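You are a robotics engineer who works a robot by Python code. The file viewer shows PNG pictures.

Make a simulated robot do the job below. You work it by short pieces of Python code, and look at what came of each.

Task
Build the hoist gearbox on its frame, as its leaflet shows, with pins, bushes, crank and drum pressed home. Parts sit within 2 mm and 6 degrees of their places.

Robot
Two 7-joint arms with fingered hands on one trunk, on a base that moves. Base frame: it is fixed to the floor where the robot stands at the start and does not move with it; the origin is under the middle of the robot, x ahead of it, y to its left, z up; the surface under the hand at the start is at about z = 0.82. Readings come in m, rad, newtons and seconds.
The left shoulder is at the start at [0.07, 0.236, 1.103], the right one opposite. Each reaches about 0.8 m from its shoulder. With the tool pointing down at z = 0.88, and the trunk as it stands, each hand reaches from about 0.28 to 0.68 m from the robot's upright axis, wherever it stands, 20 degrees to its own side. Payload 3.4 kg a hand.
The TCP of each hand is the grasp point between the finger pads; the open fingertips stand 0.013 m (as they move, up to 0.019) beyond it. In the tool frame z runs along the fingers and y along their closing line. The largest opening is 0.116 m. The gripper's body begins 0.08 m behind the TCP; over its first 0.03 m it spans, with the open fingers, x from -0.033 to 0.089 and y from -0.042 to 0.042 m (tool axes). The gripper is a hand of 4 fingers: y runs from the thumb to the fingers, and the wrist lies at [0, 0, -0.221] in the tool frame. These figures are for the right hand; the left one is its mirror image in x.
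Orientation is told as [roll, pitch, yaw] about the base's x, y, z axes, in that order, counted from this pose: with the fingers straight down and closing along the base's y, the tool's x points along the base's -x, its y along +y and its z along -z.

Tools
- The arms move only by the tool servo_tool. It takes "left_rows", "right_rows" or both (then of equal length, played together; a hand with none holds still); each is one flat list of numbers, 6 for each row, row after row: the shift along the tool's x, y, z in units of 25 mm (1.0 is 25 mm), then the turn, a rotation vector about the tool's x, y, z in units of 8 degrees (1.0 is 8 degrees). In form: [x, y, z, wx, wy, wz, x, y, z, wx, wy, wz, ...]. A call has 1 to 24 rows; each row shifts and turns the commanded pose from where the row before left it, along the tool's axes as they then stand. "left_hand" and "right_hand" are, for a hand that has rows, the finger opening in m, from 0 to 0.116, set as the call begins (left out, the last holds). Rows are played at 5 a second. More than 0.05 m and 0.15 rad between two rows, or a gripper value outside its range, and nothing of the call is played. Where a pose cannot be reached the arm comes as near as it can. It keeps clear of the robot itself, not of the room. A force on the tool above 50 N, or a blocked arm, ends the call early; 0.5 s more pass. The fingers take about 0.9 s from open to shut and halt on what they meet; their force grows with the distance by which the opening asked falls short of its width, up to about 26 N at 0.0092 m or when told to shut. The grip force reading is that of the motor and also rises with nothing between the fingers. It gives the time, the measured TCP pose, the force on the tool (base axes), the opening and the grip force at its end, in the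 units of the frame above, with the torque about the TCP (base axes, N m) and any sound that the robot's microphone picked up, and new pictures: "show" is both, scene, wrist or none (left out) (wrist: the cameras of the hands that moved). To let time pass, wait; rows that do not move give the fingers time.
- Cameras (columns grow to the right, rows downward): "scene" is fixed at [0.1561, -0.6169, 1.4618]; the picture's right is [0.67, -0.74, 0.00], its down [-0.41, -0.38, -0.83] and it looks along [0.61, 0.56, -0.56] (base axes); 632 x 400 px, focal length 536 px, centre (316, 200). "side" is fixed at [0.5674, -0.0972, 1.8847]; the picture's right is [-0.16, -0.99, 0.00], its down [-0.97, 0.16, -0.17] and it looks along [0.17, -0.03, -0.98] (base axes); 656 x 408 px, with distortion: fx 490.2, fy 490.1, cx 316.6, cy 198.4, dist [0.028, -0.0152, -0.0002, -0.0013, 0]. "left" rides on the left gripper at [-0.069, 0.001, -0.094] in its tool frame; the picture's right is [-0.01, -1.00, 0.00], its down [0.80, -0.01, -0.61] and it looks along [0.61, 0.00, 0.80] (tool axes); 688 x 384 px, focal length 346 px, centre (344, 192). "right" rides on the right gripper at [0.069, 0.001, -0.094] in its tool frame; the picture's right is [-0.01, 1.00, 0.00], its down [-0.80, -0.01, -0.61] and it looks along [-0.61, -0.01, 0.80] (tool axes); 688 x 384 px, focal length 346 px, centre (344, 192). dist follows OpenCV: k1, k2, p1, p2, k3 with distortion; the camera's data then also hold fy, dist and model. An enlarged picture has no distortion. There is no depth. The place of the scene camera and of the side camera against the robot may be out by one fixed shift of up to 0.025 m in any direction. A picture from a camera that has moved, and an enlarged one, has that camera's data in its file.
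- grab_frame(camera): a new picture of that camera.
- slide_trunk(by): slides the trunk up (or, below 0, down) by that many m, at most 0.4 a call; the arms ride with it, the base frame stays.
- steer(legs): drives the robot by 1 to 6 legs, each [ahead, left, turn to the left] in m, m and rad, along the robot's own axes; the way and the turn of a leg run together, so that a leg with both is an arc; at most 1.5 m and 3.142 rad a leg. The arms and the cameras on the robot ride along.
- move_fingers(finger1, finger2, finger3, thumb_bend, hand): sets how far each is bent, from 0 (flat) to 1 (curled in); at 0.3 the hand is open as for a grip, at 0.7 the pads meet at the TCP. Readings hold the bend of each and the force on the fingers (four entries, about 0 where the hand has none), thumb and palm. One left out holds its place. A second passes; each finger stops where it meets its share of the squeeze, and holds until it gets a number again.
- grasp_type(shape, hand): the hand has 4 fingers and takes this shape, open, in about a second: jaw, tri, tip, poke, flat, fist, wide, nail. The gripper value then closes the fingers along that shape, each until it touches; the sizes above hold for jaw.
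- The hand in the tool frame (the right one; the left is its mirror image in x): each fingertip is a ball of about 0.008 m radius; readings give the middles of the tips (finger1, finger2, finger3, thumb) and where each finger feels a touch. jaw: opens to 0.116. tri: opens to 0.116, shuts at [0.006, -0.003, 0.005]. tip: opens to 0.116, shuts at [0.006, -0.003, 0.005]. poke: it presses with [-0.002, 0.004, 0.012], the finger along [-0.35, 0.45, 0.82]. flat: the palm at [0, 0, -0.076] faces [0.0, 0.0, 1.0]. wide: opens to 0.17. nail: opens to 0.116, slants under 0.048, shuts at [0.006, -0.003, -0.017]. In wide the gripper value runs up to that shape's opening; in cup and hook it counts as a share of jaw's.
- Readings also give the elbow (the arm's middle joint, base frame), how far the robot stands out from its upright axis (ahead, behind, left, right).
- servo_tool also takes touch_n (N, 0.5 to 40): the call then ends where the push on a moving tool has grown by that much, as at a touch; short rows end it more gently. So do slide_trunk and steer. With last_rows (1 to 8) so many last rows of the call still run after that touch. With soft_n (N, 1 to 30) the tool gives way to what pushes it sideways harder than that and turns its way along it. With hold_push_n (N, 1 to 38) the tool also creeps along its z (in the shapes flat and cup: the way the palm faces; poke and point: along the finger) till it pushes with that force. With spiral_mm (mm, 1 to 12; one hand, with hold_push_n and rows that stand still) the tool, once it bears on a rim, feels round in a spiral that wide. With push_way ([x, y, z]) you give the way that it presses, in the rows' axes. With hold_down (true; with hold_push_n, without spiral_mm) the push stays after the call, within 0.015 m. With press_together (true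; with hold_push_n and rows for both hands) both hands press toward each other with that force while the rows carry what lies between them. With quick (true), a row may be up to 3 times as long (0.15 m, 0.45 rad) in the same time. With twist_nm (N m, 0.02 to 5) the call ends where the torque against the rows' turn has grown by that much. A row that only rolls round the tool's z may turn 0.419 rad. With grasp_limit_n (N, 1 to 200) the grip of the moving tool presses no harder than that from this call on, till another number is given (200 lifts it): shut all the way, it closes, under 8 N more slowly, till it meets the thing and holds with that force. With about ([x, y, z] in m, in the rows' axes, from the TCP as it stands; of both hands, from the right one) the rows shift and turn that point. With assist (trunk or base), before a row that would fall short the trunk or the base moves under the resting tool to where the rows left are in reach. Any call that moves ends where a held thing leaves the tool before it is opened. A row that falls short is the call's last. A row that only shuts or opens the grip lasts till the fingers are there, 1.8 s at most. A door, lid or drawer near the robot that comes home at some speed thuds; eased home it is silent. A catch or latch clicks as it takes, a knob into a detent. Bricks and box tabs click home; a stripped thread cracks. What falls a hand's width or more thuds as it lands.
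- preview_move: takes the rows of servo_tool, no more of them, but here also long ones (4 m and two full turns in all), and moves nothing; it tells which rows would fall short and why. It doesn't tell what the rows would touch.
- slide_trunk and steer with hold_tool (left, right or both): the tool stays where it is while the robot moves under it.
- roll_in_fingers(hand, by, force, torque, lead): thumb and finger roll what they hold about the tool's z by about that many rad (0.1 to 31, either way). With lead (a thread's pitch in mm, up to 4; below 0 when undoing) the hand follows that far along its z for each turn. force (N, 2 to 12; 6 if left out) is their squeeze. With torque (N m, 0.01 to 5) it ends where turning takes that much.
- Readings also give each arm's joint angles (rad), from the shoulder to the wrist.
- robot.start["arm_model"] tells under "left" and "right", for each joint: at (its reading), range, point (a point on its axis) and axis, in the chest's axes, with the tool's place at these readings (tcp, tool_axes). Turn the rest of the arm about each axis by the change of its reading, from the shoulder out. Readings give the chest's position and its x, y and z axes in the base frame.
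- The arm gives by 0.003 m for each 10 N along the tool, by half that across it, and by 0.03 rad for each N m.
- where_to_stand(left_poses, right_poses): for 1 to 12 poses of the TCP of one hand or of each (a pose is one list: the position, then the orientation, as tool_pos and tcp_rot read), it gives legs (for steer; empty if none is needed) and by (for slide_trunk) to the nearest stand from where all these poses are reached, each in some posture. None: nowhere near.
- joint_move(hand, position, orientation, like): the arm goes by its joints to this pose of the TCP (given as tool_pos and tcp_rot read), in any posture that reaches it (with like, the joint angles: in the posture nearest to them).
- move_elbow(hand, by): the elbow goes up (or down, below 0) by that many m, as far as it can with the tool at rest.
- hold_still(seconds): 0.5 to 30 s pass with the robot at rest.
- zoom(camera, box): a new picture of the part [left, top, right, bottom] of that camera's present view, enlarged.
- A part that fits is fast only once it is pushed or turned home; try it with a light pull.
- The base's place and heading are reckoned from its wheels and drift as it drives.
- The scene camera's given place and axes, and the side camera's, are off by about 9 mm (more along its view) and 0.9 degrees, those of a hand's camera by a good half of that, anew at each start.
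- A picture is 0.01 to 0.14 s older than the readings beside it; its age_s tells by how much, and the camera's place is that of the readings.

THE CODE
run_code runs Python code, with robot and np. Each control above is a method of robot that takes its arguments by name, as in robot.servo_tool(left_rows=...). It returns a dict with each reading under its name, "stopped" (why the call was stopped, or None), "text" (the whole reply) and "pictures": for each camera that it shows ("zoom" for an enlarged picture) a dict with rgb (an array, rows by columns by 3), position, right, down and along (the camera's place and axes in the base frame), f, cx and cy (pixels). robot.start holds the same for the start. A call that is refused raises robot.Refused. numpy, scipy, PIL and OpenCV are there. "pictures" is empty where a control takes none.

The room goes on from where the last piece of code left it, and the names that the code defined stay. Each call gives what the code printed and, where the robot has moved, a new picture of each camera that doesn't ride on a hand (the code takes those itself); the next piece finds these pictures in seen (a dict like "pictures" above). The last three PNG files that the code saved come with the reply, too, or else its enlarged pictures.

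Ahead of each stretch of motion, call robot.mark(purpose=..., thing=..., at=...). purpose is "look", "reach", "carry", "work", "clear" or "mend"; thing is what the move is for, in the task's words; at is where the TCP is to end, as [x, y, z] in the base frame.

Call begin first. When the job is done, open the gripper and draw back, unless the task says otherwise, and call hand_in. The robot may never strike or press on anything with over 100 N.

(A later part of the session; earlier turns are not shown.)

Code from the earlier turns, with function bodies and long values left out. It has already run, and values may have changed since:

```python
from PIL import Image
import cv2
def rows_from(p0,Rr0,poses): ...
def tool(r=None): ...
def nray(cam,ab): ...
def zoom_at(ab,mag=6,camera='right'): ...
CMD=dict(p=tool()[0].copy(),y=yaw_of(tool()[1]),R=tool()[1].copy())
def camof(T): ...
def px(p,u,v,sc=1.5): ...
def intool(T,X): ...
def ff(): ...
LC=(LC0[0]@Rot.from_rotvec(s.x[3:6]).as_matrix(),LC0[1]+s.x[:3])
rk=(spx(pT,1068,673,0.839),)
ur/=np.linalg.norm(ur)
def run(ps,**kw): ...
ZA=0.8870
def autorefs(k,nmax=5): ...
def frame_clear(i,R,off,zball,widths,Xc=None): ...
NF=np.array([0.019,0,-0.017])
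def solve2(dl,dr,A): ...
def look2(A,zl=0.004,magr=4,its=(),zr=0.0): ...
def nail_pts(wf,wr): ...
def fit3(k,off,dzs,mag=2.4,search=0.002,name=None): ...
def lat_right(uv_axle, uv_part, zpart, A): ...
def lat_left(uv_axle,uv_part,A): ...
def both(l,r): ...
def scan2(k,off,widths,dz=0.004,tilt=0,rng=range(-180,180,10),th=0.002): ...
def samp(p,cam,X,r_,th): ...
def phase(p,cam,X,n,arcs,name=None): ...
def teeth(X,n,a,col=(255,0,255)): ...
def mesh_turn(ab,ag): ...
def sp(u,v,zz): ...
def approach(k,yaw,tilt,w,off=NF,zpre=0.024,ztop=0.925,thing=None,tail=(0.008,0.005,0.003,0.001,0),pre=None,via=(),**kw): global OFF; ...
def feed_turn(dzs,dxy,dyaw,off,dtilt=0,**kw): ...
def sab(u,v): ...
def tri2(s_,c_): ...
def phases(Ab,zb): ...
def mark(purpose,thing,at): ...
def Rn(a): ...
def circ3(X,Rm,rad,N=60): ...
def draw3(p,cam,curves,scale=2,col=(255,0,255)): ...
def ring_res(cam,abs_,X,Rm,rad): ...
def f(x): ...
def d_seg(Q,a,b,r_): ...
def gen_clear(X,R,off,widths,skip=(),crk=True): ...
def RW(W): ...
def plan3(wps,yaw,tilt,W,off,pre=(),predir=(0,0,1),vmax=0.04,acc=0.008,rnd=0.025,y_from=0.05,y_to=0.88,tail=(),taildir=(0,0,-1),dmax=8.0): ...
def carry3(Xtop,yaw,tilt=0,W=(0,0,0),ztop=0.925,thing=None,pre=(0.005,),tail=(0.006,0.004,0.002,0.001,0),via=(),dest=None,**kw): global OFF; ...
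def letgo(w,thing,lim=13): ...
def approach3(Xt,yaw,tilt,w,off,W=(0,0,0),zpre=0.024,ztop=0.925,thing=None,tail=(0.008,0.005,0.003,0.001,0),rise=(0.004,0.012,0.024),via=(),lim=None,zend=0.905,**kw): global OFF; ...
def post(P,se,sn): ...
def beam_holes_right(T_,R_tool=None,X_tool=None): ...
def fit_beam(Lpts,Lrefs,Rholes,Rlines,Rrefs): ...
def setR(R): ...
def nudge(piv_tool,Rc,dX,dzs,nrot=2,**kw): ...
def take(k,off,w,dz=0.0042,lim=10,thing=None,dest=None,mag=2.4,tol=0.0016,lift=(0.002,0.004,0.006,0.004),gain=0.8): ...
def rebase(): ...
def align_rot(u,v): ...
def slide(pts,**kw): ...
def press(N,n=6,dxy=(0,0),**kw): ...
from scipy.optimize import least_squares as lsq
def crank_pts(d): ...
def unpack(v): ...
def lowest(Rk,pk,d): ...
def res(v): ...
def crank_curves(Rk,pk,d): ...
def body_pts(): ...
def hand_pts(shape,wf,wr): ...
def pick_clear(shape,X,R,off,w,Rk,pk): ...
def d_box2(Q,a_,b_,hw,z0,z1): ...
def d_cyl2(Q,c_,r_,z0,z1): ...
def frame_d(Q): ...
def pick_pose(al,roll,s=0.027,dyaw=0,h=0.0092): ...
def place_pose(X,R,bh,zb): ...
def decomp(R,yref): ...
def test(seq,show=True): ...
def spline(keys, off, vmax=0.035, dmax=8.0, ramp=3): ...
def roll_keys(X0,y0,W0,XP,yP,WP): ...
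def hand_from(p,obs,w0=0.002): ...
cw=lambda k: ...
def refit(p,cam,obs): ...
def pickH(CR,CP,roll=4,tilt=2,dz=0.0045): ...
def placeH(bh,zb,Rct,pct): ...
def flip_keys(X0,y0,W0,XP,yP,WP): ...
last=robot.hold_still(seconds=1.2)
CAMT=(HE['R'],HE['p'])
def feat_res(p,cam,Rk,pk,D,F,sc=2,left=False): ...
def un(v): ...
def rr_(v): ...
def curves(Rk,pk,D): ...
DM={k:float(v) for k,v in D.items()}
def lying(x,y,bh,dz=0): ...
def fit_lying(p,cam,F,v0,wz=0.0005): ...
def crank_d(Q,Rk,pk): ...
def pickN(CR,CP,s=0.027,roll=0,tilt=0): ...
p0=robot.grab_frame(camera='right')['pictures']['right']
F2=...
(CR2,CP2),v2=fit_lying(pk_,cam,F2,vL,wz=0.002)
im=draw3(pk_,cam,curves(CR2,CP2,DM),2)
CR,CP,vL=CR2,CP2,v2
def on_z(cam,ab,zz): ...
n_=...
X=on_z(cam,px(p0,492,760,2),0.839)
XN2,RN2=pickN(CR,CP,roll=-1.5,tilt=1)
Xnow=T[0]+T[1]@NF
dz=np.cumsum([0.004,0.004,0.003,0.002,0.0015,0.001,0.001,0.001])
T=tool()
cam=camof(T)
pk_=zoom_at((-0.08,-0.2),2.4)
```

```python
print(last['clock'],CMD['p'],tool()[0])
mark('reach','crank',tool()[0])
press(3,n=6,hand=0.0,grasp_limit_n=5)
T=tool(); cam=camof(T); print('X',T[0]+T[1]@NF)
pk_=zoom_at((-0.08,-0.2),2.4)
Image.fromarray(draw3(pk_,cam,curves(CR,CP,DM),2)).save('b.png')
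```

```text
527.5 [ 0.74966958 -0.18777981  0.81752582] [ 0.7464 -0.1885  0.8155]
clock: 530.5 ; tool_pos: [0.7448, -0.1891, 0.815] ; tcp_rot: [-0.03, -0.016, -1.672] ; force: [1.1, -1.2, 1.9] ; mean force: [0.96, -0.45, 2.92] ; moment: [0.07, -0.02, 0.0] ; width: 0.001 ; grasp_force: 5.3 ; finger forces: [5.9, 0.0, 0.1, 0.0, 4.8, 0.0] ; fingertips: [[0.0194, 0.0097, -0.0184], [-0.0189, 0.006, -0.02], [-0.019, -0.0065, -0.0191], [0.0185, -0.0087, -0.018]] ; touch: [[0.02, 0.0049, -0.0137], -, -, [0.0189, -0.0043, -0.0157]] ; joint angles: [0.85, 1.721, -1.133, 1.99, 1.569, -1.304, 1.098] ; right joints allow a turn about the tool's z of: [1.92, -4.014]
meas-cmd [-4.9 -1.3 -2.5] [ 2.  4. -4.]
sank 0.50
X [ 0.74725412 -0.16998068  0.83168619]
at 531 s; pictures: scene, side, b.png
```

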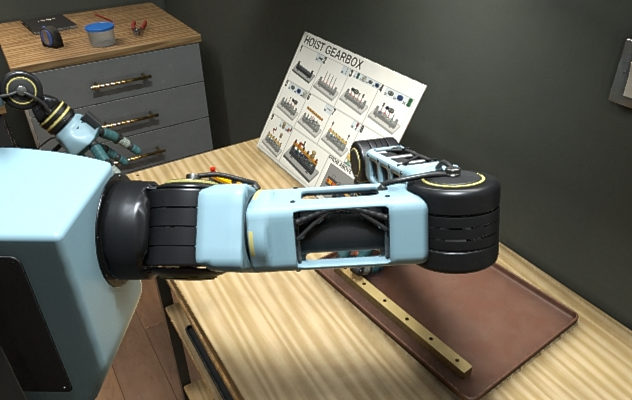

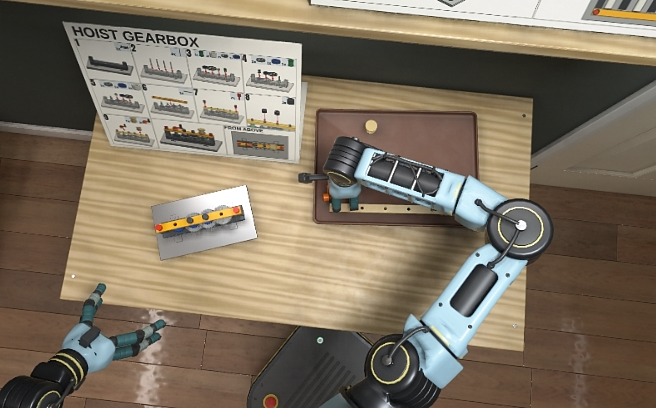

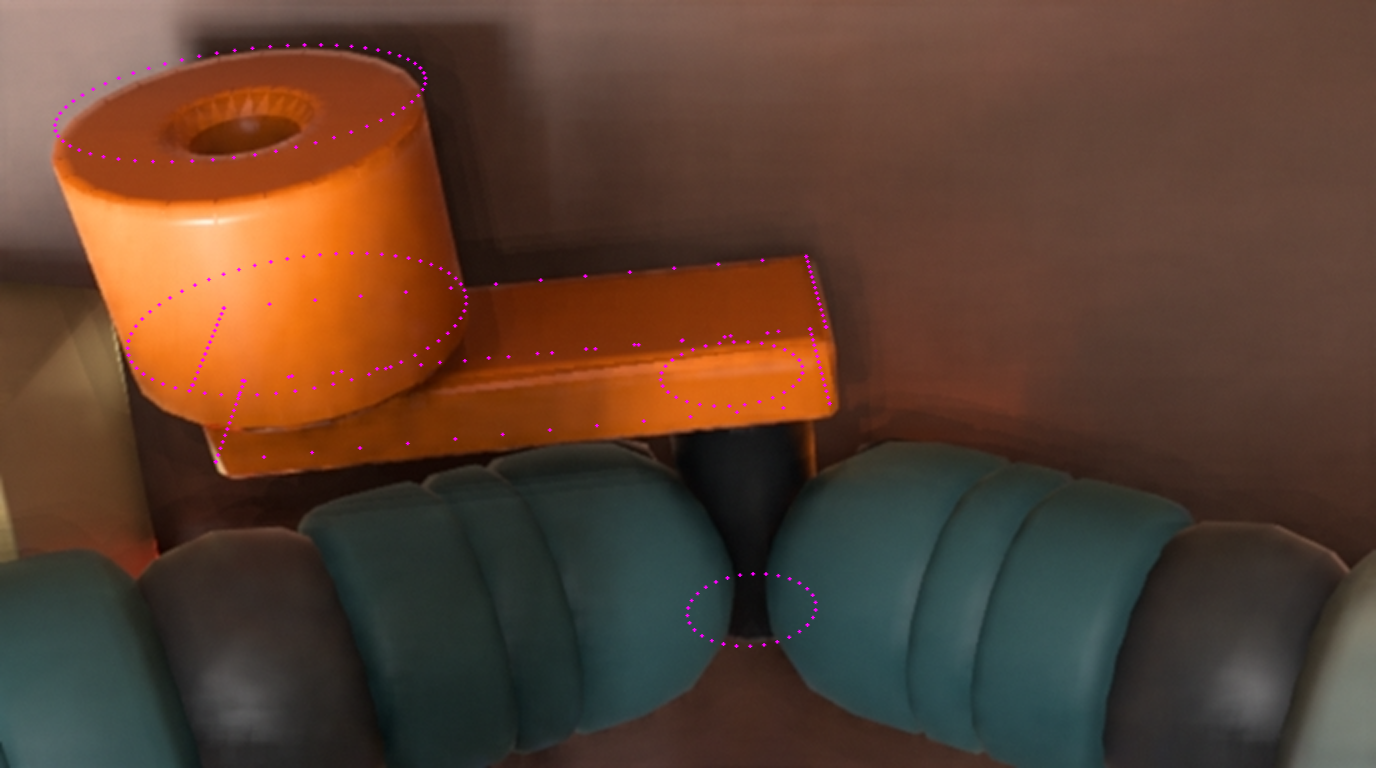

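```python
mark('carry','crank',tool()[0]+[0,0,0.012])
slide([[0.0,0,-0.002],[0.0,0,-0.005],[0.0005,0,-0.009],[0.001,0,-0.013]])
print(last['stopped'])
T=tool(); cam=camof(T); print('X',T[0]+T[1]@NF)
pk_=zoom_at((-0.08,-0.2),2.4)
Image.fromarray(draw3(pk_,cam,[],2)).save('b.png')
```

```text
clock: 531.8 ; tool_pos: [0.7464, -0.1893, 0.8269] ; tcp_rot: [-0.031, -0.018, -1.669] ; force: [0.2, -0.3, -0.1] ; moment: [0.02, -0.01, 0.0] ; width: 0.0007 ; grasp_force: 4.9 ; finger forces: [3.2, 0.1, 0.1, 0.0, 3.6, 0.0] ; fingertips: [[0.0194, 0.0097, -0.0184], [-0.0189, 0.006, -0.02], [-0.019, -0.0065, -0.0191], [0.0185, -0.0087, -0.018]] ; touch: [[0.0186, 0.0047, -0.0143], -, -, [0.0191, -0.0029, -0.0156]] ; joint angles: [0.862, 1.733, -1.11, 1.995, 1.587, -1.337, 1.091] ; right joints allow a turn about the tool's z of: [1.92, -4.014]
meas-cmd [-4.3 -1.5 -3.1] [-0.  5. -1.]
None
X [ 0.74881693 -0.17014191  0.8435471 ]
at 532 s; pictures: scene, side, b.png
```

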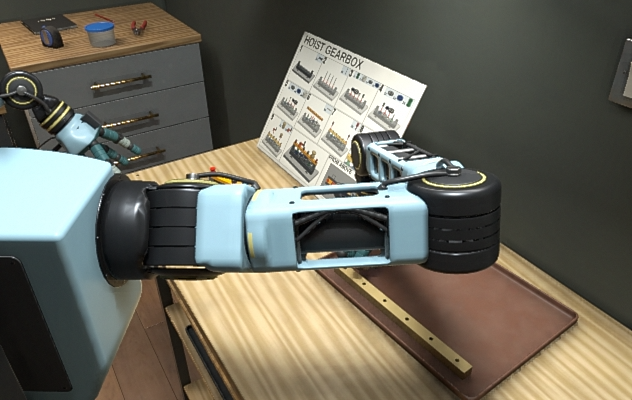

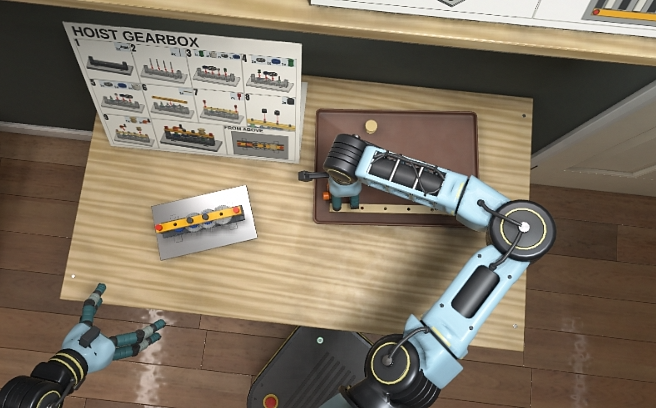

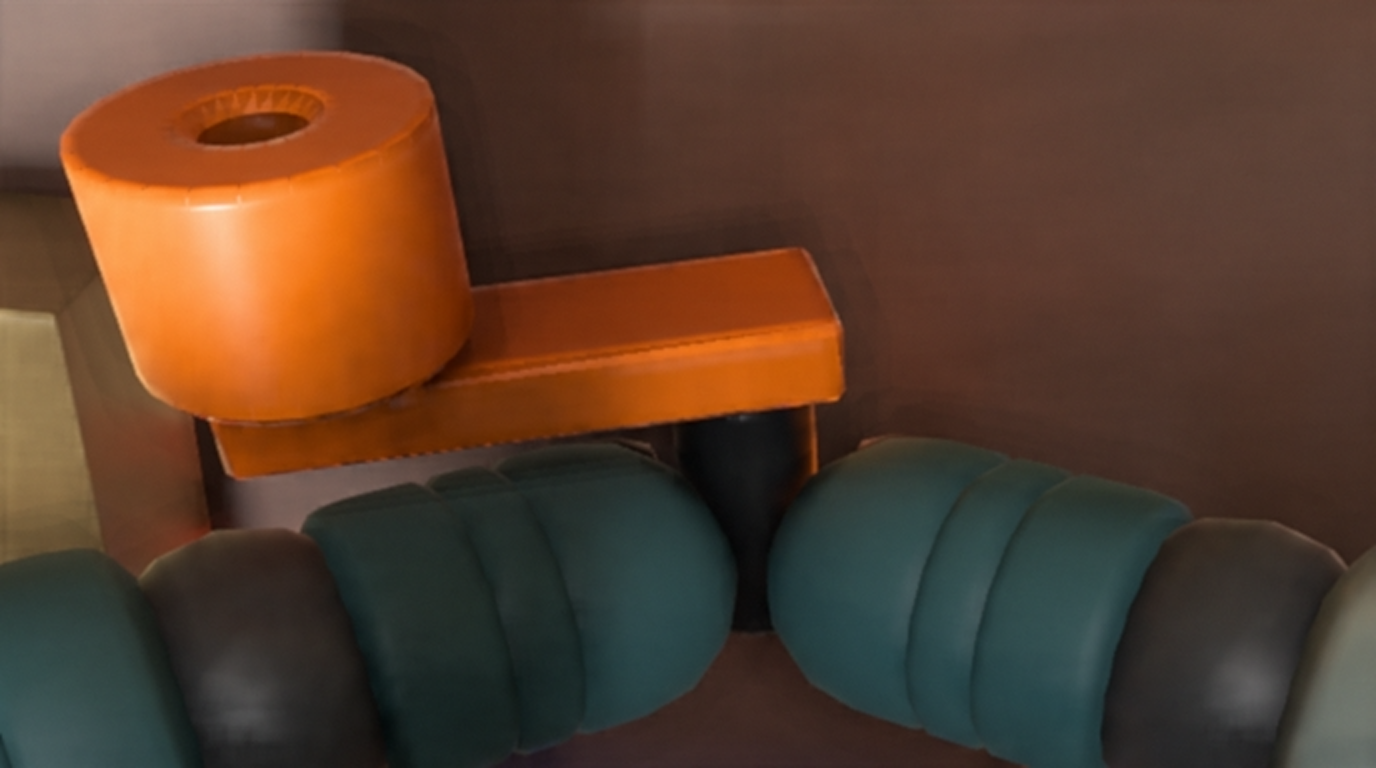

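```python
print(CAMT)
def fit_held(p,F,R0,p0_,sc=2):
    s=lsq(lambda v:np.r_[feat_res(p,CAMT,RW(v[3:]*0.01)@R0,p0_+v[:3]*1e-3,DM,F,sc),v*0.01],np.zeros(6)); print(s.x.round(2),s.fun.round(1))
    cov=np.linalg.inv(s.jac.T@s.jac); print('sd',np.sqrt(np.diag(cov)).round(2))
    return RW(s.x[3:]*0.01)@R0,p0_+s.x[:3]*1e-3
FH=[('hub',(100,275)),('hub',(456,210)),('hubbot',(215,187)),('hubbot',(330,52)),('hubbot',(63,150)),('hubbot',(430,90)),('fu0',(841,318)),('fu1',(847,398)),('ru1',(232,480)),('fl0',(804,247)),('knob',(677,430)),('knob',(817,430)),('knobtip',(752,631)),
    ('ru1-fu1',(500,440)),('rl0-fl0',(600,272))]
R0_=T[1].T@CR; p0_=intool(T,CP+[0,0,0.012])
Rct,pct=fit_held(pk_,FH,R0_,p0_)
print(Rct.round(3),pct.round(4), 'knob tip',(pct+Rct@[0.0221,0,0.0322]).round(4),'base',(pct+Rct@[0.0221,0,0.0166]).round(4))
Image.fromarray(draw3(pk_,CAMT,curves(Rct,pct,DM),2)).save('b.png')
```

```text
(array([[-0.01415171, -0.79883789, -0.60137988],
       [ 0.99989964, -0.01170007, -0.00798802],
       [-0.00065506, -0.60143257,  0.79892329]]), array([ 0.06959868,  0.00545419, -0.09795983]))
[-0.35  2.14 -1.55  7.99  4.33 -1.33] [ 1.6 -0.3  0.1  0.3  1.1  0.1 -0.2  0.  -0.8 -1.5  0.6  0.3  0.6 -1.1 -2.1 -1.1  1.  -1.3  0.6 -0.   0.  -0.   0.1  0.  -0. ]
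sd [0.15 0.14 0.32 1.3  0.7  0.51]
[[ 0.049 -0.055 -0.997]
 [ 0.98   0.193  0.038]
 [ 0.19  -0.98   0.063]] [ 0.0456 -0.0218 -0.0184] knob tip [ 0.0145  0.0011 -0.0122] base [ 0.0301  0.0005 -0.0131]
at 532 s; pictures: b.png
```

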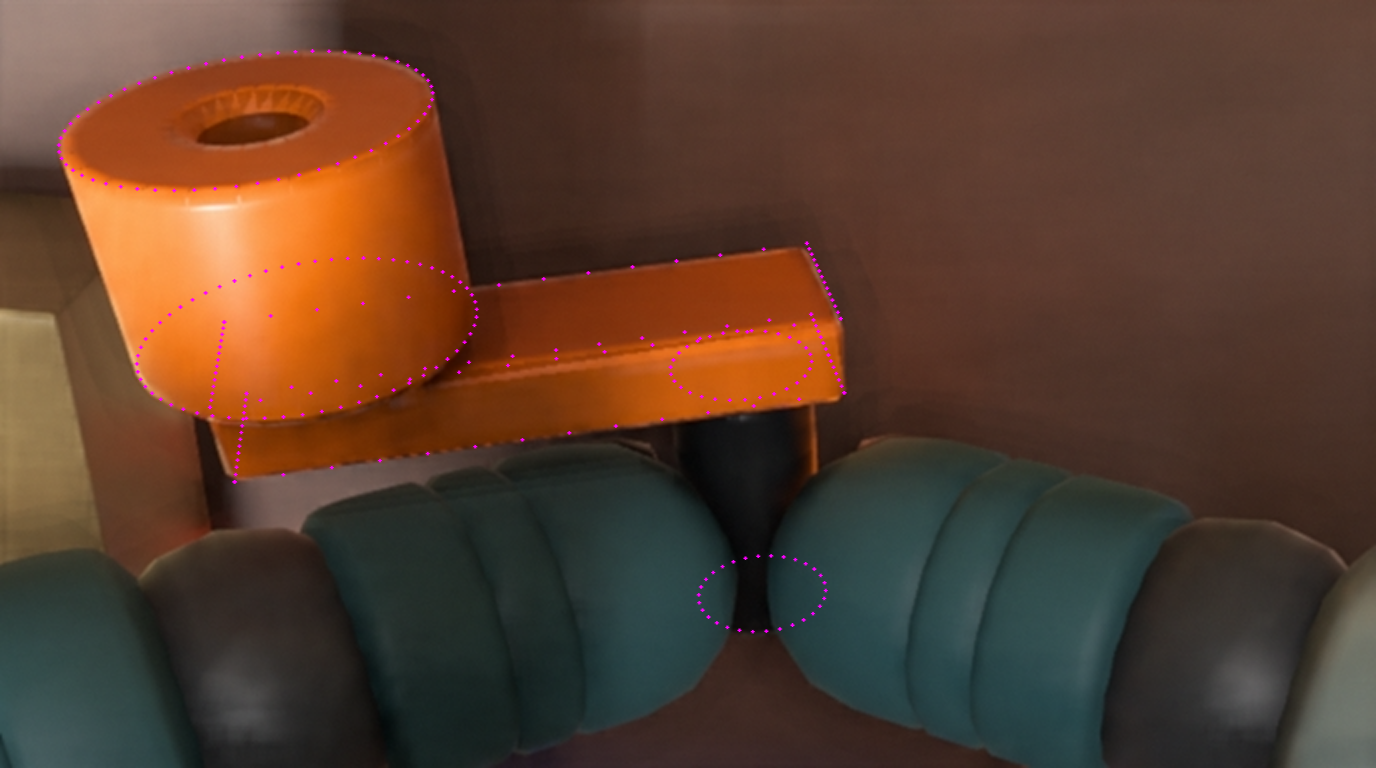

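```python
pk2=zoom_at((-0.08,-0.2),2.4)
Image.fromarray(draw3(pk2,CAMT,curves(Rct,pct,DM),2)).save('b.png')
Q0,rr=hand_pts('nail',0.002,0.0)
for bh in (130,135,140,145,150):
    p_,RP=placeH(bh,ZA-0.004,Rct,pct)
    ds=frame_d(p_+Q0@RP.T); print(bh,{k:round(float((v-rr).min()*1e3),1) for k,v in ds.items()}, 'wrist',(p_-RP[:,2]*0.221).round(3), decomp(RP,58))
p_,RP=placeH(140,ZA+0.006,Rct,pct); yP,WP=decomp(RP,58); XP=p_+RP@NF
X0=CMD['p']+CMD['R']@NF
seq=spline(flip_keys(X0,CMD['y'],CMD['W'],XP,yP,WP),NF)
print(len(seq))
for q,R,y,_ in seq:
    Qw=q+Q0@R.T; ds=frame_d(Qw); hb=q+R@pct
    print(q.round(3),round(y),'hub',hb.round(3),'minclear',round(float(min((v-rr).min() for v in ds.values())*1e3),1))
test([(q,R) for q,R,_,_ in seq][:24])
```

```text
130 {'beam': 12.7, 'post': 31.1, 'base': 23.8, 'pin': 17.2, 'bush': 2.7, 'gears': 22.2, 'table': 9.0} wrist [0.575 0.022 0.916] (np.float64(48.82111834727947), array([ 1.26965276, -1.02841166,  0.        ]))
135 {'beam': 12.9, 'post': 31.3, 'base': 20.0, 'pin': 17.8, 'bush': 2.7, 'gears': 19.6, 'table': 9.0} wrist [0.588 0.01  0.916] (np.float64(53.82111834727947), array([ 1.35445333, -0.91384071,  0.        ]))
140 {'beam': 12.5, 'post': 31.6, 'base': 16.0, 'pin': 18.6, 'bush': 2.9, 'gears': 17.1, 'table': 9.0} wrist [ 0.603 -0.001  0.916] (np.float64(58.82111834727947), array([ 1.42894569, -0.79231489,  0.        ]))
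145 {'beam': 10.2, 'post': 31.9, 'base': 11.6, 'pin': 19.5, 'bush': 3.5, 'gears': 14.7, 'table': 9.0} wrist [ 0.618 -0.01   0.916] (np.float64(63.821118347279494), array([ 1.49256292, -0.66475907,  0.        ]))
150 {'beam': 10.1, 'post': 32.2, 'base': 7.1, 'pin': 20.4, 'bush': 0.0, 'gears': 12.6, 'table': 9.0} wrist [ 0.634 -0.018  0.916] (np.float64(68.82111834727948), array([ 1.54482083, -0.53214403,  0.        ]))
29
[ 0.751 -0.188  0.842] -93 hub [ 0.733 -0.141  0.86 ] minclear 24.1
[ 0.753 -0.188  0.86 ] -88 hub [ 0.73  -0.143  0.878] minclear 42.5
[ 0.755 -0.186  0.873] -80 hub [ 0.726 -0.145  0.892] minclear 56.0
[ 0.756 -0.182  0.882] -72 hub [ 0.722 -0.146  0.901] minclear 64.4
[ 0.757 -0.177  0.889] -65 hub [ 0.718 -0.146  0.908] minclear 70.7
[ 0.758 -0.17   0.895] -57 hub [ 0.714 -0.145  0.914] minclear 76.8
[ 0.758 -0.162  0.902] -49 hub [ 0.711 -0.144  0.92 ] minclear 83.6
[ 0.759 -0.151  0.91 ] -41 hub [ 0.709 -0.14   0.927] minclear 91.4
[ 0.759 -0.135  0.918] -34 hub [ 0.708 -0.13   0.933] minclear 99.5
[ 0.759 -0.115  0.926] -26 hub [ 0.707 -0.118  0.939] minclear 106.9
[ 0.759 -0.093  0.933] -18 hub [ 0.707 -0.103  0.944] minclear 113.3
[ 0.758 -0.07   0.94 ] -11 hub [ 0.707 -0.086  0.948] minclear 113.9
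[ 0.756 -0.047  0.946] -3 hub [ 0.708 -0.07   0.951] minclear 102.8
[ 0.755 -0.024  0.952] 4 hub [ 0.709 -0.053  0.954] minclear 94.3
[ 0.752 -0.001  0.958] 12 hub [ 0.711 -0.035  0.956] minclear 87.8
[0.75  0.023 0.964] 19 hub [ 0.713 -0.015  0.959] minclear 84.4
[0.747 0.048 0.969] 27 hub [0.714 0.006 0.96 ] minclear 84.1
[0.743 0.072 0.974] 33 hub [0.716 0.028 0.961] minclear 85.7
[0.738 0.096 0.978] 40 hub [0.717 0.05  0.961] minclear 79.2
[0.732 0.117 0.98 ] 45 hub [0.716 0.071 0.959] minclear 75.9
[0.725 0.134 0.982] 50 hub [0.714 0.089 0.956] minclear 75.6
[0.718 0.15  0.984] 54 hub [0.712 0.106 0.953] minclear 75.0
[0.712 0.163 0.985] 57 hub [0.71  0.122 0.95 ] minclear 73.2
[0.708 0.175 0.986] 59 hub [0.71  0.138 0.947] minclear 60.1
[0.708 0.183 0.985] 59 hub [0.713 0.151 0.942] minclear 44.2
[0.709 0.189 0.98 ] 59 hub [0.717 0.163 0.934] minclear 33.1
[0.71  0.192 0.967] 59 hub [0.72  0.169 0.919] minclear 20.4
[0.71  0.192 0.949] 59 hub [0.72  0.169 0.902] minclear 16.5
[0.71  0.192 0.94 ] 59 hub [0.72  0.169 0.893] minclear 12.0
every row is in reach
[ 0.27  1.85 -0.58  1.97  1.73 -1.22  1.01] 0.0000 [ 0.572 -0.401  1.171] [ 0.758 -0.185  1.062]
[ 0.3   1.87 -0.56  1.97  1.77 -1.26  0.91] 0.0000 [ 0.569 -0.403  1.176] [ 0.759 -0.185  1.081]
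[ 0.34  1.88 -0.56  1.97  1.79 -1.28  0.76] 0.0000 [ 0.565 -0.404  1.179] [ 0.76  -0.185  1.094]
[ 0.39  1.89 -0.58  1.98  1.8  -1.28  0.63] 0.0000 [ 0.562 -0.407  1.18 ] [ 0.757 -0.186  1.103]
[ 0.44  1.9  -0.61  2.    1.8  -1.27  0.49] 0.0000 [ 0.558 -0.41   1.18 ] [ 0.754 -0.187  1.109]
[ 0.49  1.9  -0.63  2.01  1.81 -1.26  0.37] 0.0000 [ 0.555 -0.413  1.18 ] [ 0.751 -0.187  1.115]
[ 0.53  1.89 -0.65  2.03  1.8  -1.25  0.24] 0.0000 [ 0.553 -0.415  1.177] [ 0.747 -0.186  1.122]
[ 0.56  1.87 -0.64  2.04  1.8  -1.26  0.13] 0.0000 [ 0.555 -0.415  1.173] [ 0.744 -0.181  1.129]
[ 0.51  1.86 -0.56  2.05  1.8  -1.25  0.03] 0.0000 [ 0.559 -0.412  1.173] [ 0.741 -0.17   1.135]
[ 0.42  1.84 -0.44  2.05  1.79 -1.24 -0.06] 0.0000 [ 0.566 -0.407  1.172] [ 0.737 -0.156  1.142]
[ 0.28  1.82 -0.28  2.06  1.78 -1.23 -0.14] 0.0000 [ 0.574 -0.4    1.171] [ 0.733 -0.14   1.148]
[ 0.12  1.8  -0.08  2.06  1.77 -1.21 -0.21] 0.0000 [ 0.583 -0.392  1.169] [ 0.728 -0.124  1.152]
[-0.06  1.8   0.11  2.07  1.75 -1.18 -0.29] 0.0000 [ 0.59  -0.384  1.17 ] [ 0.722 -0.109  1.156]
[-0.2   1.84  0.25  2.07  1.75 -1.12 -0.37] 0.0000 [ 0.596 -0.374  1.177] [ 0.716 -0.094  1.158]
[-0.3   1.89  0.35  2.08  1.75 -1.05 -0.45] 0.0000 [ 0.601 -0.363  1.188] [ 0.709 -0.079  1.16 ]
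[-0.37  1.95  0.42  2.08  1.74 -0.97 -0.51] 0.0000 [ 0.605 -0.351  1.199] [ 0.701 -0.064  1.161]
[-0.43  2.    0.47  2.09  1.71 -0.89 -0.57] 0.0000 [ 0.609 -0.339  1.208] [ 0.693 -0.049  1.161]
[-0.48  2.05  0.51  2.1   1.65 -0.8  -0.59] 0.0000 [ 0.613 -0.327  1.215] [ 0.683 -0.036  1.157]
[-0.52  2.08  0.54  2.12  1.54 -0.71 -0.57] 0.0000 [ 0.616 -0.317  1.22 ] [ 0.671 -0.025  1.15 ]
[-0.56  2.11  0.54  2.16  1.33 -0.62 -0.46] 0.0000 [ 0.618 -0.309  1.222] [ 0.657 -0.019  1.138]
[-0.59  2.13  0.54  2.21  1.03 -0.55 -0.26] 0.0000 [ 0.621 -0.303  1.222] [ 0.642 -0.016  1.121]
[-0.64  2.15  0.53  2.26  0.64 -0.54  0.03] 0.0000 [ 0.625 -0.295  1.221] [ 0.627 -0.014  1.102]
[-0.7   2.19  0.52  2.29  0.24 -0.6   0.33] 0.0000 [ 0.631 -0.283  1.219] [ 0.614 -0.012  1.078]
[-0.79  2.23  0.52  2.29 -0.09 -0.72  0.58] 0.0000 [ 0.638 -0.266  1.214] [ 0.605 -0.01   1.051]
at 532 s; pictures: scene, side, b.png
```

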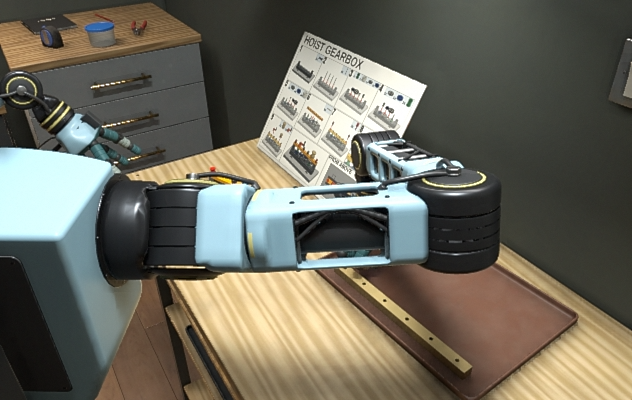

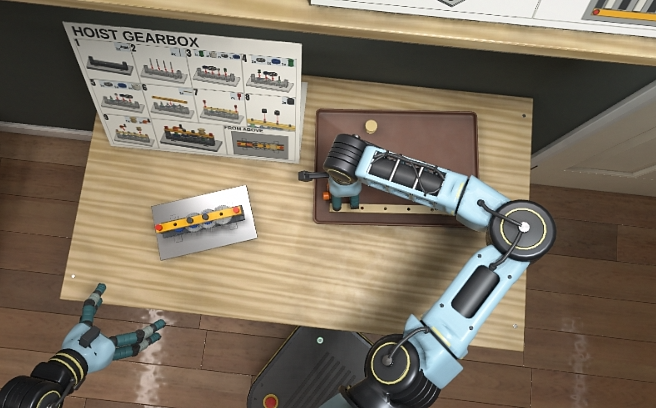

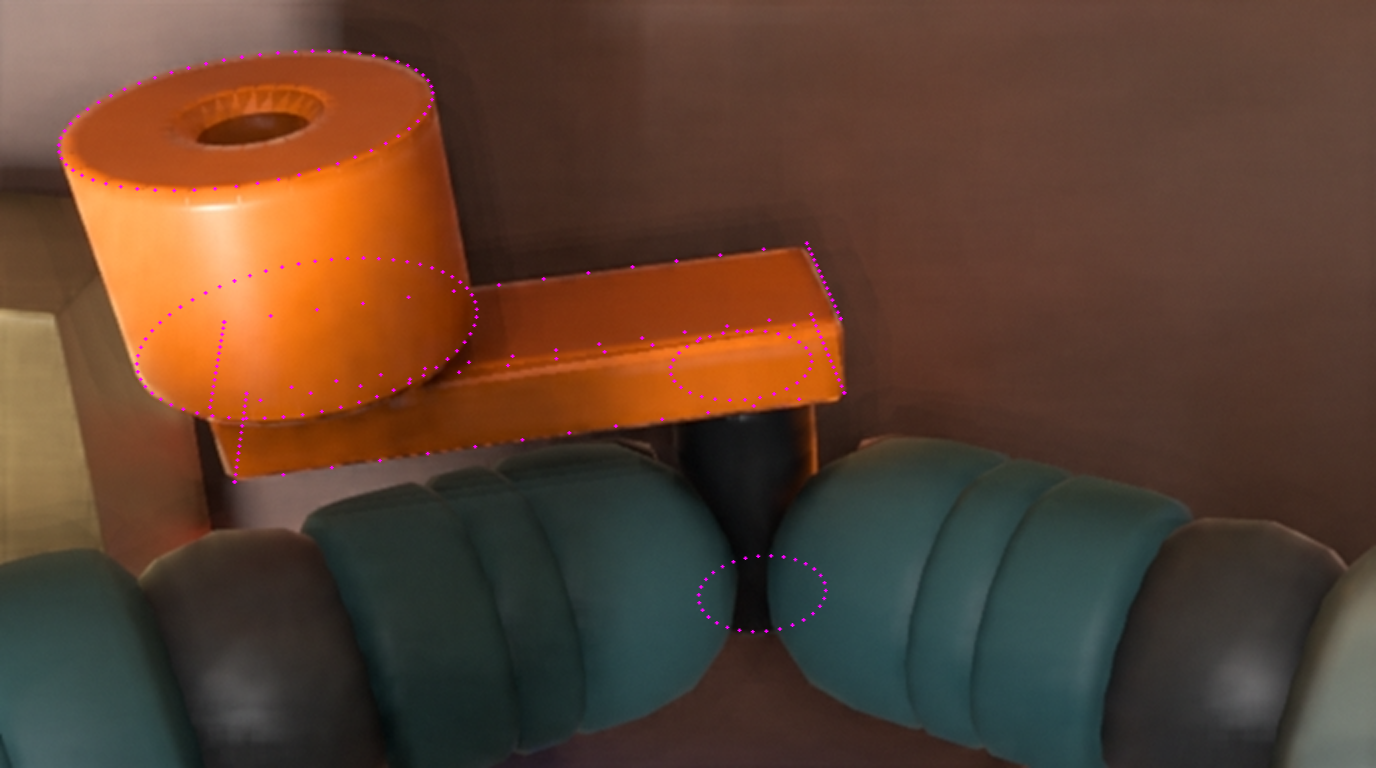

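```python
p_,RP=placeH(141,ZA+0.016,Rct,pct); yP,WP=decomp(RP,58); XP=p_+RP@NF
keys=flip_keys(X0,CMD['y'],CMD['W'],XP,yP,WP); keys[-2]=(XP+[0,0,0.022],yP,WP)
seq=spline(keys,NF); print(len(seq))
mark('carry','crank',p_)
run(seq[:24],quiet=True); print(last['stopped'],last['right_elbow'],ff(),last['right_joint angles'])
ok=(not last['stopped']) and last['right_elbow'][2]>1.0 and ff()[0]>1.5 and np.linalg.norm(tool()[0]-CMD['p'])<0.01
if ok:
    print(robot.preview_move(right_rows=rows_from(CMD['p'],CMD['R'],[(q,R) for q,R,_,_ in seq[24:]]))['text'].split('\n')[0])
    run(seq[24:]); print(last['right_elbow'])
CMD['y'],CMD['W']=decomp(CMD['R'],58)
p0=robot.grab_frame(camera='right')['pictures']['right']
Image.fromarray(cv2.resize(p0['rgb'],None,fx=2,fy=2,interpolation=cv2.INTER_CUBIC)).save('a.png')
pl=robot.grab_frame(camera='left')['pictures']['left']
Image.fromarray(cv2.resize(pl['rgb'],None,fx=2,fy=2,interpolation=cv2.INTER_CUBIC)).save('c.png')
```

```text
29
meas-cmd [-1.4 -0.7 -0.5] [ 1.  4. -1.]
None [0.6317, -0.3154, 1.0296] [0.0, 0.1, 0.0, 0.1, 0.0, 0.0] [0.834, 1.154, -0.974, 2.302, 0.33, -0.794, -0.478]
at 537 s; pictures: scene, side, a.png, c.png
```

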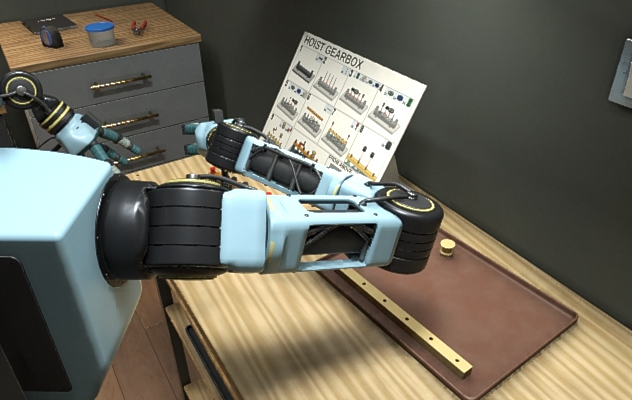

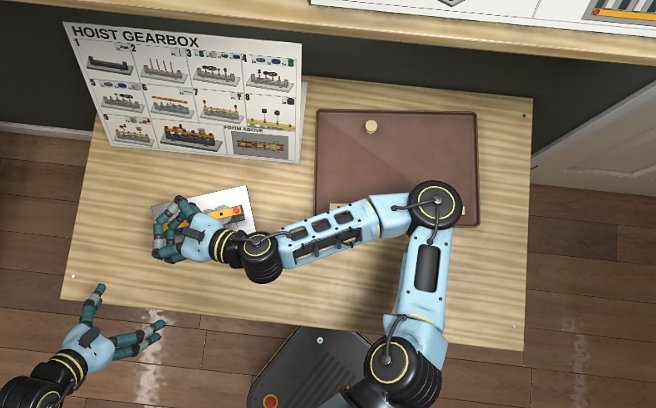

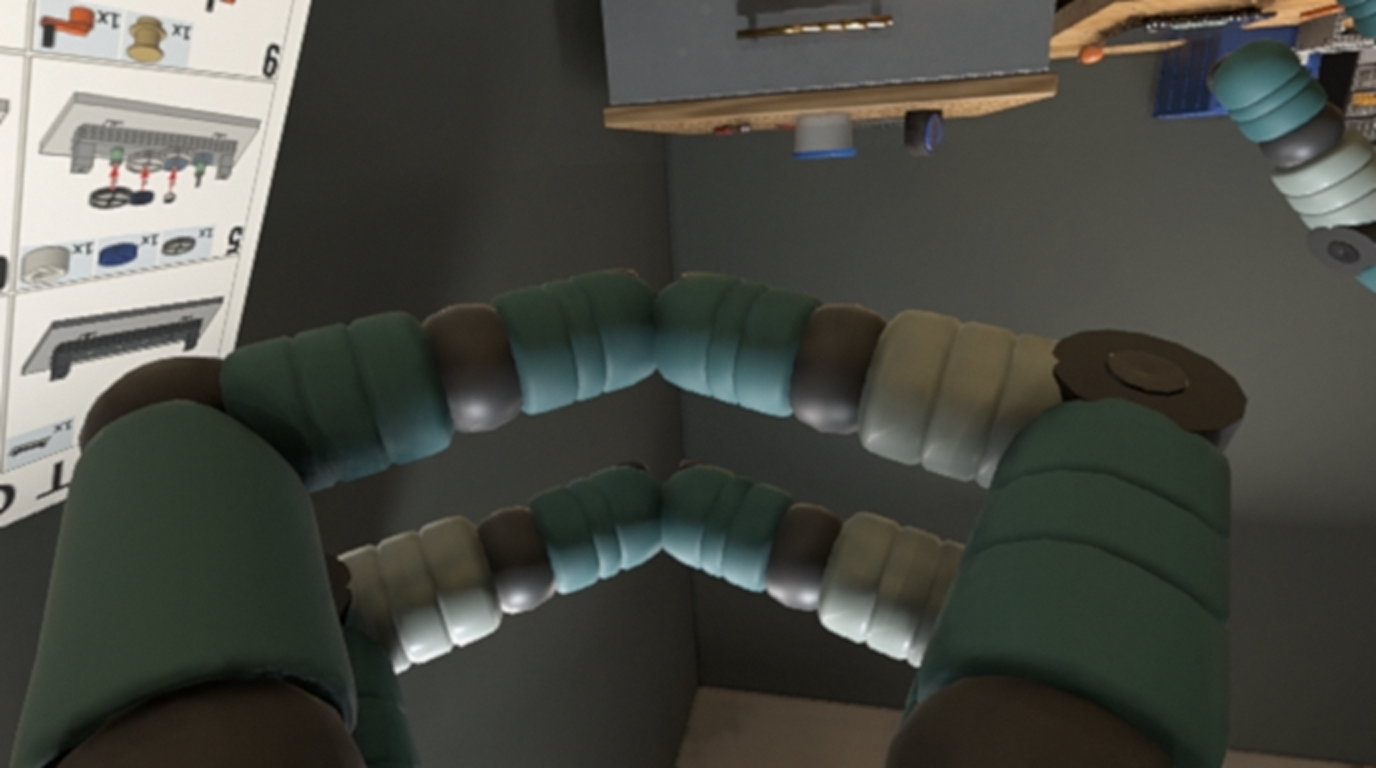

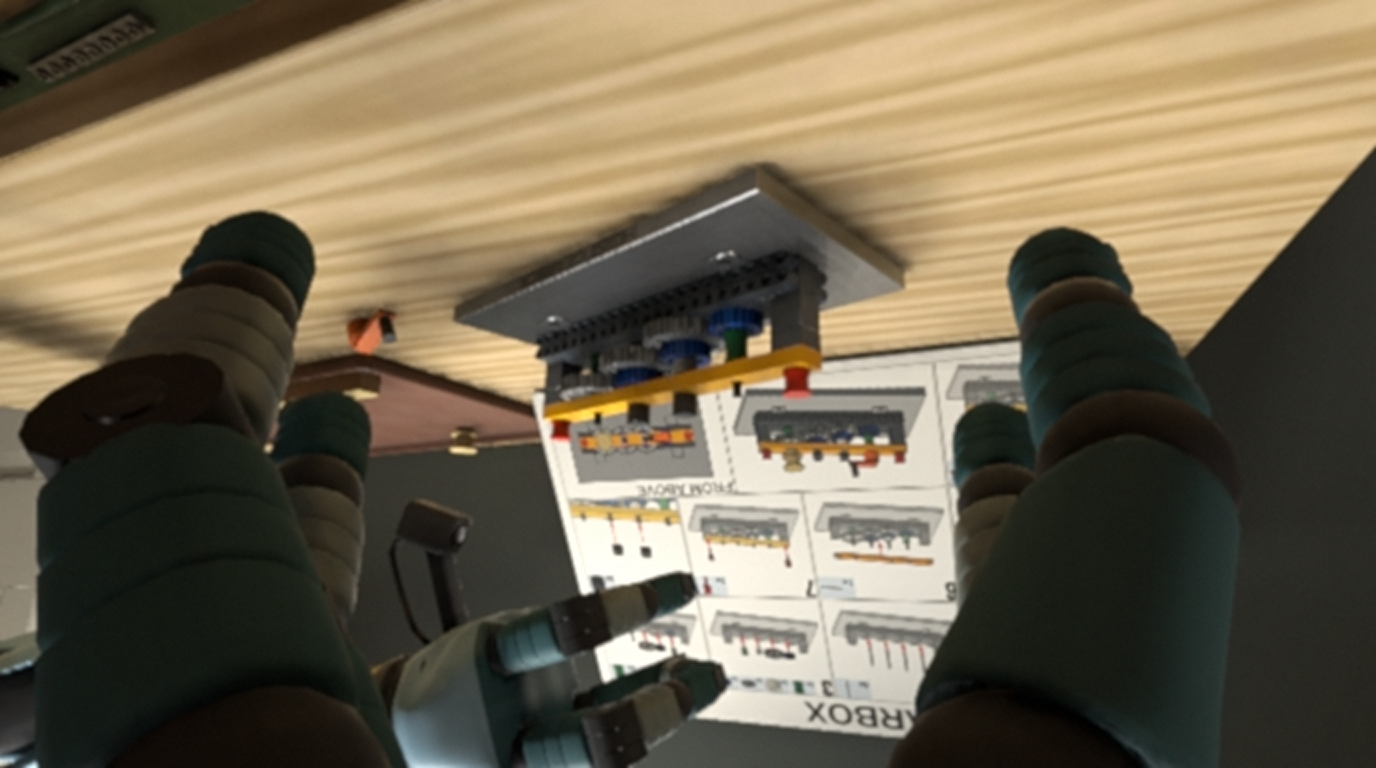

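```python
print(last['text'])
pz=robot.zoom(camera='left',box=[186-57,166-32,186+57,166+32])['pictures']['zoom']
Image.fromarray(cv2.resize(pz['rgb'],None,fx=2,fy=2,interpolation=cv2.INTER_CUBIC)).save('a.png')
ps=robot.zoom(camera='side',box=[230,160,394,262])['pictures']['zoom']
Image.fromarray(cv2.resize(ps['rgb'],None,fx=2,fy=2,interpolation=cv2.INTER_CUBIC)).save('b.png')
psc=robot.zoom(camera='scene',box=[220,150,378,250])['pictures']['zoom']
Image.fromarray(cv2.resize(psc['rgb'],None,fx=2,fy=2,interpolation=cv2.INTER_CUBIC)).save('c.png')
print(LC)
```

```text
clock: 537.4
left_tool_pos: [0.556, 0.2648, 0.9318]
left_tcp_rot: [-0.001, 0.657, 2.443]
left_force: [-0.7, -0.6, -0.1]
left_moment: [0.05, -0.03, -0.01]
left_width: 0.1162
left_grasp_force: 0.1
left_shape: jaw
left_bend: [0.3, 0.3, 0.3, 0.3]
left_finger forces: [0.1, 0.0, 0.0, 0.1, 0.1, 0.1]
left_fingertips: [[-0.0197, 0.0655, 0.0053], [0.0182, 0.066, 0.0051], [0.0189, -0.0663, 0.0052], [-0.0184, -0.0662, 0.0047]]
left_joint angles: [1.669, 0.724, -1.686, 1.768, -1.23, 0.899, 1.096]
left_elbow: [0.153, 0.4211, 1.1243]
right_tool_pos: [0.7064, 0.1716, 0.9853]
right_tcp_rot: [0.136, -1.239, 0.939]
right_force: [-0.2, 0.8, 0.4]
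right_moment: [-0.01, 0.0, 0.0]
right_width: 0.0001
right_grasp_force: 5.0
right_shape: nail
right_bend: [0.76, 0.76, 0.76, 0.55]
right_finger forces: [0.0, 0.1, 0.0, 0.1, 0.0, 0.0]
right_fingertips: [[0.0193, 0.0069, -0.019], [-0.0197, 0.0065, -0.0177], [-0.019, -0.0057, -0.0179], [0.0194, -0.0065, -0.0171]]
right_joint angles: [0.834, 1.154, -0.974, 2.302, 0.33, -0.794, -0.478]
right_elbow: [0.6317, -0.3154, 1.0296]
right joints allow a turn about the tool's z of: [4.538, -3.316]
trunk travel left (down, up): [-0.613, 0.327]
robot x, y, heading: [0.1886, -0.0688, 0.708]
stands out: [0.577, 0.263, 0.462, 0.547]
chest position: [0.1887, -0.0686, 1.105]
chest axes: [[0.7608, 0.649, -0.0026], [-0.649, 0.7608, 0.0004], [0.0023, 0.0014, 1.0]]
heard: thud
(array([[ 0.62469433,  0.20451885,  0.75361066],
       [ 0.78086066, -0.15905053, -0.60411883],
       [-0.00369151,  0.96585453, -0.25905869]]), array([0.46639465, 0.3436444 , 0.96357187]))
at 537 s; pictures: a.png, b.png, c.png
```

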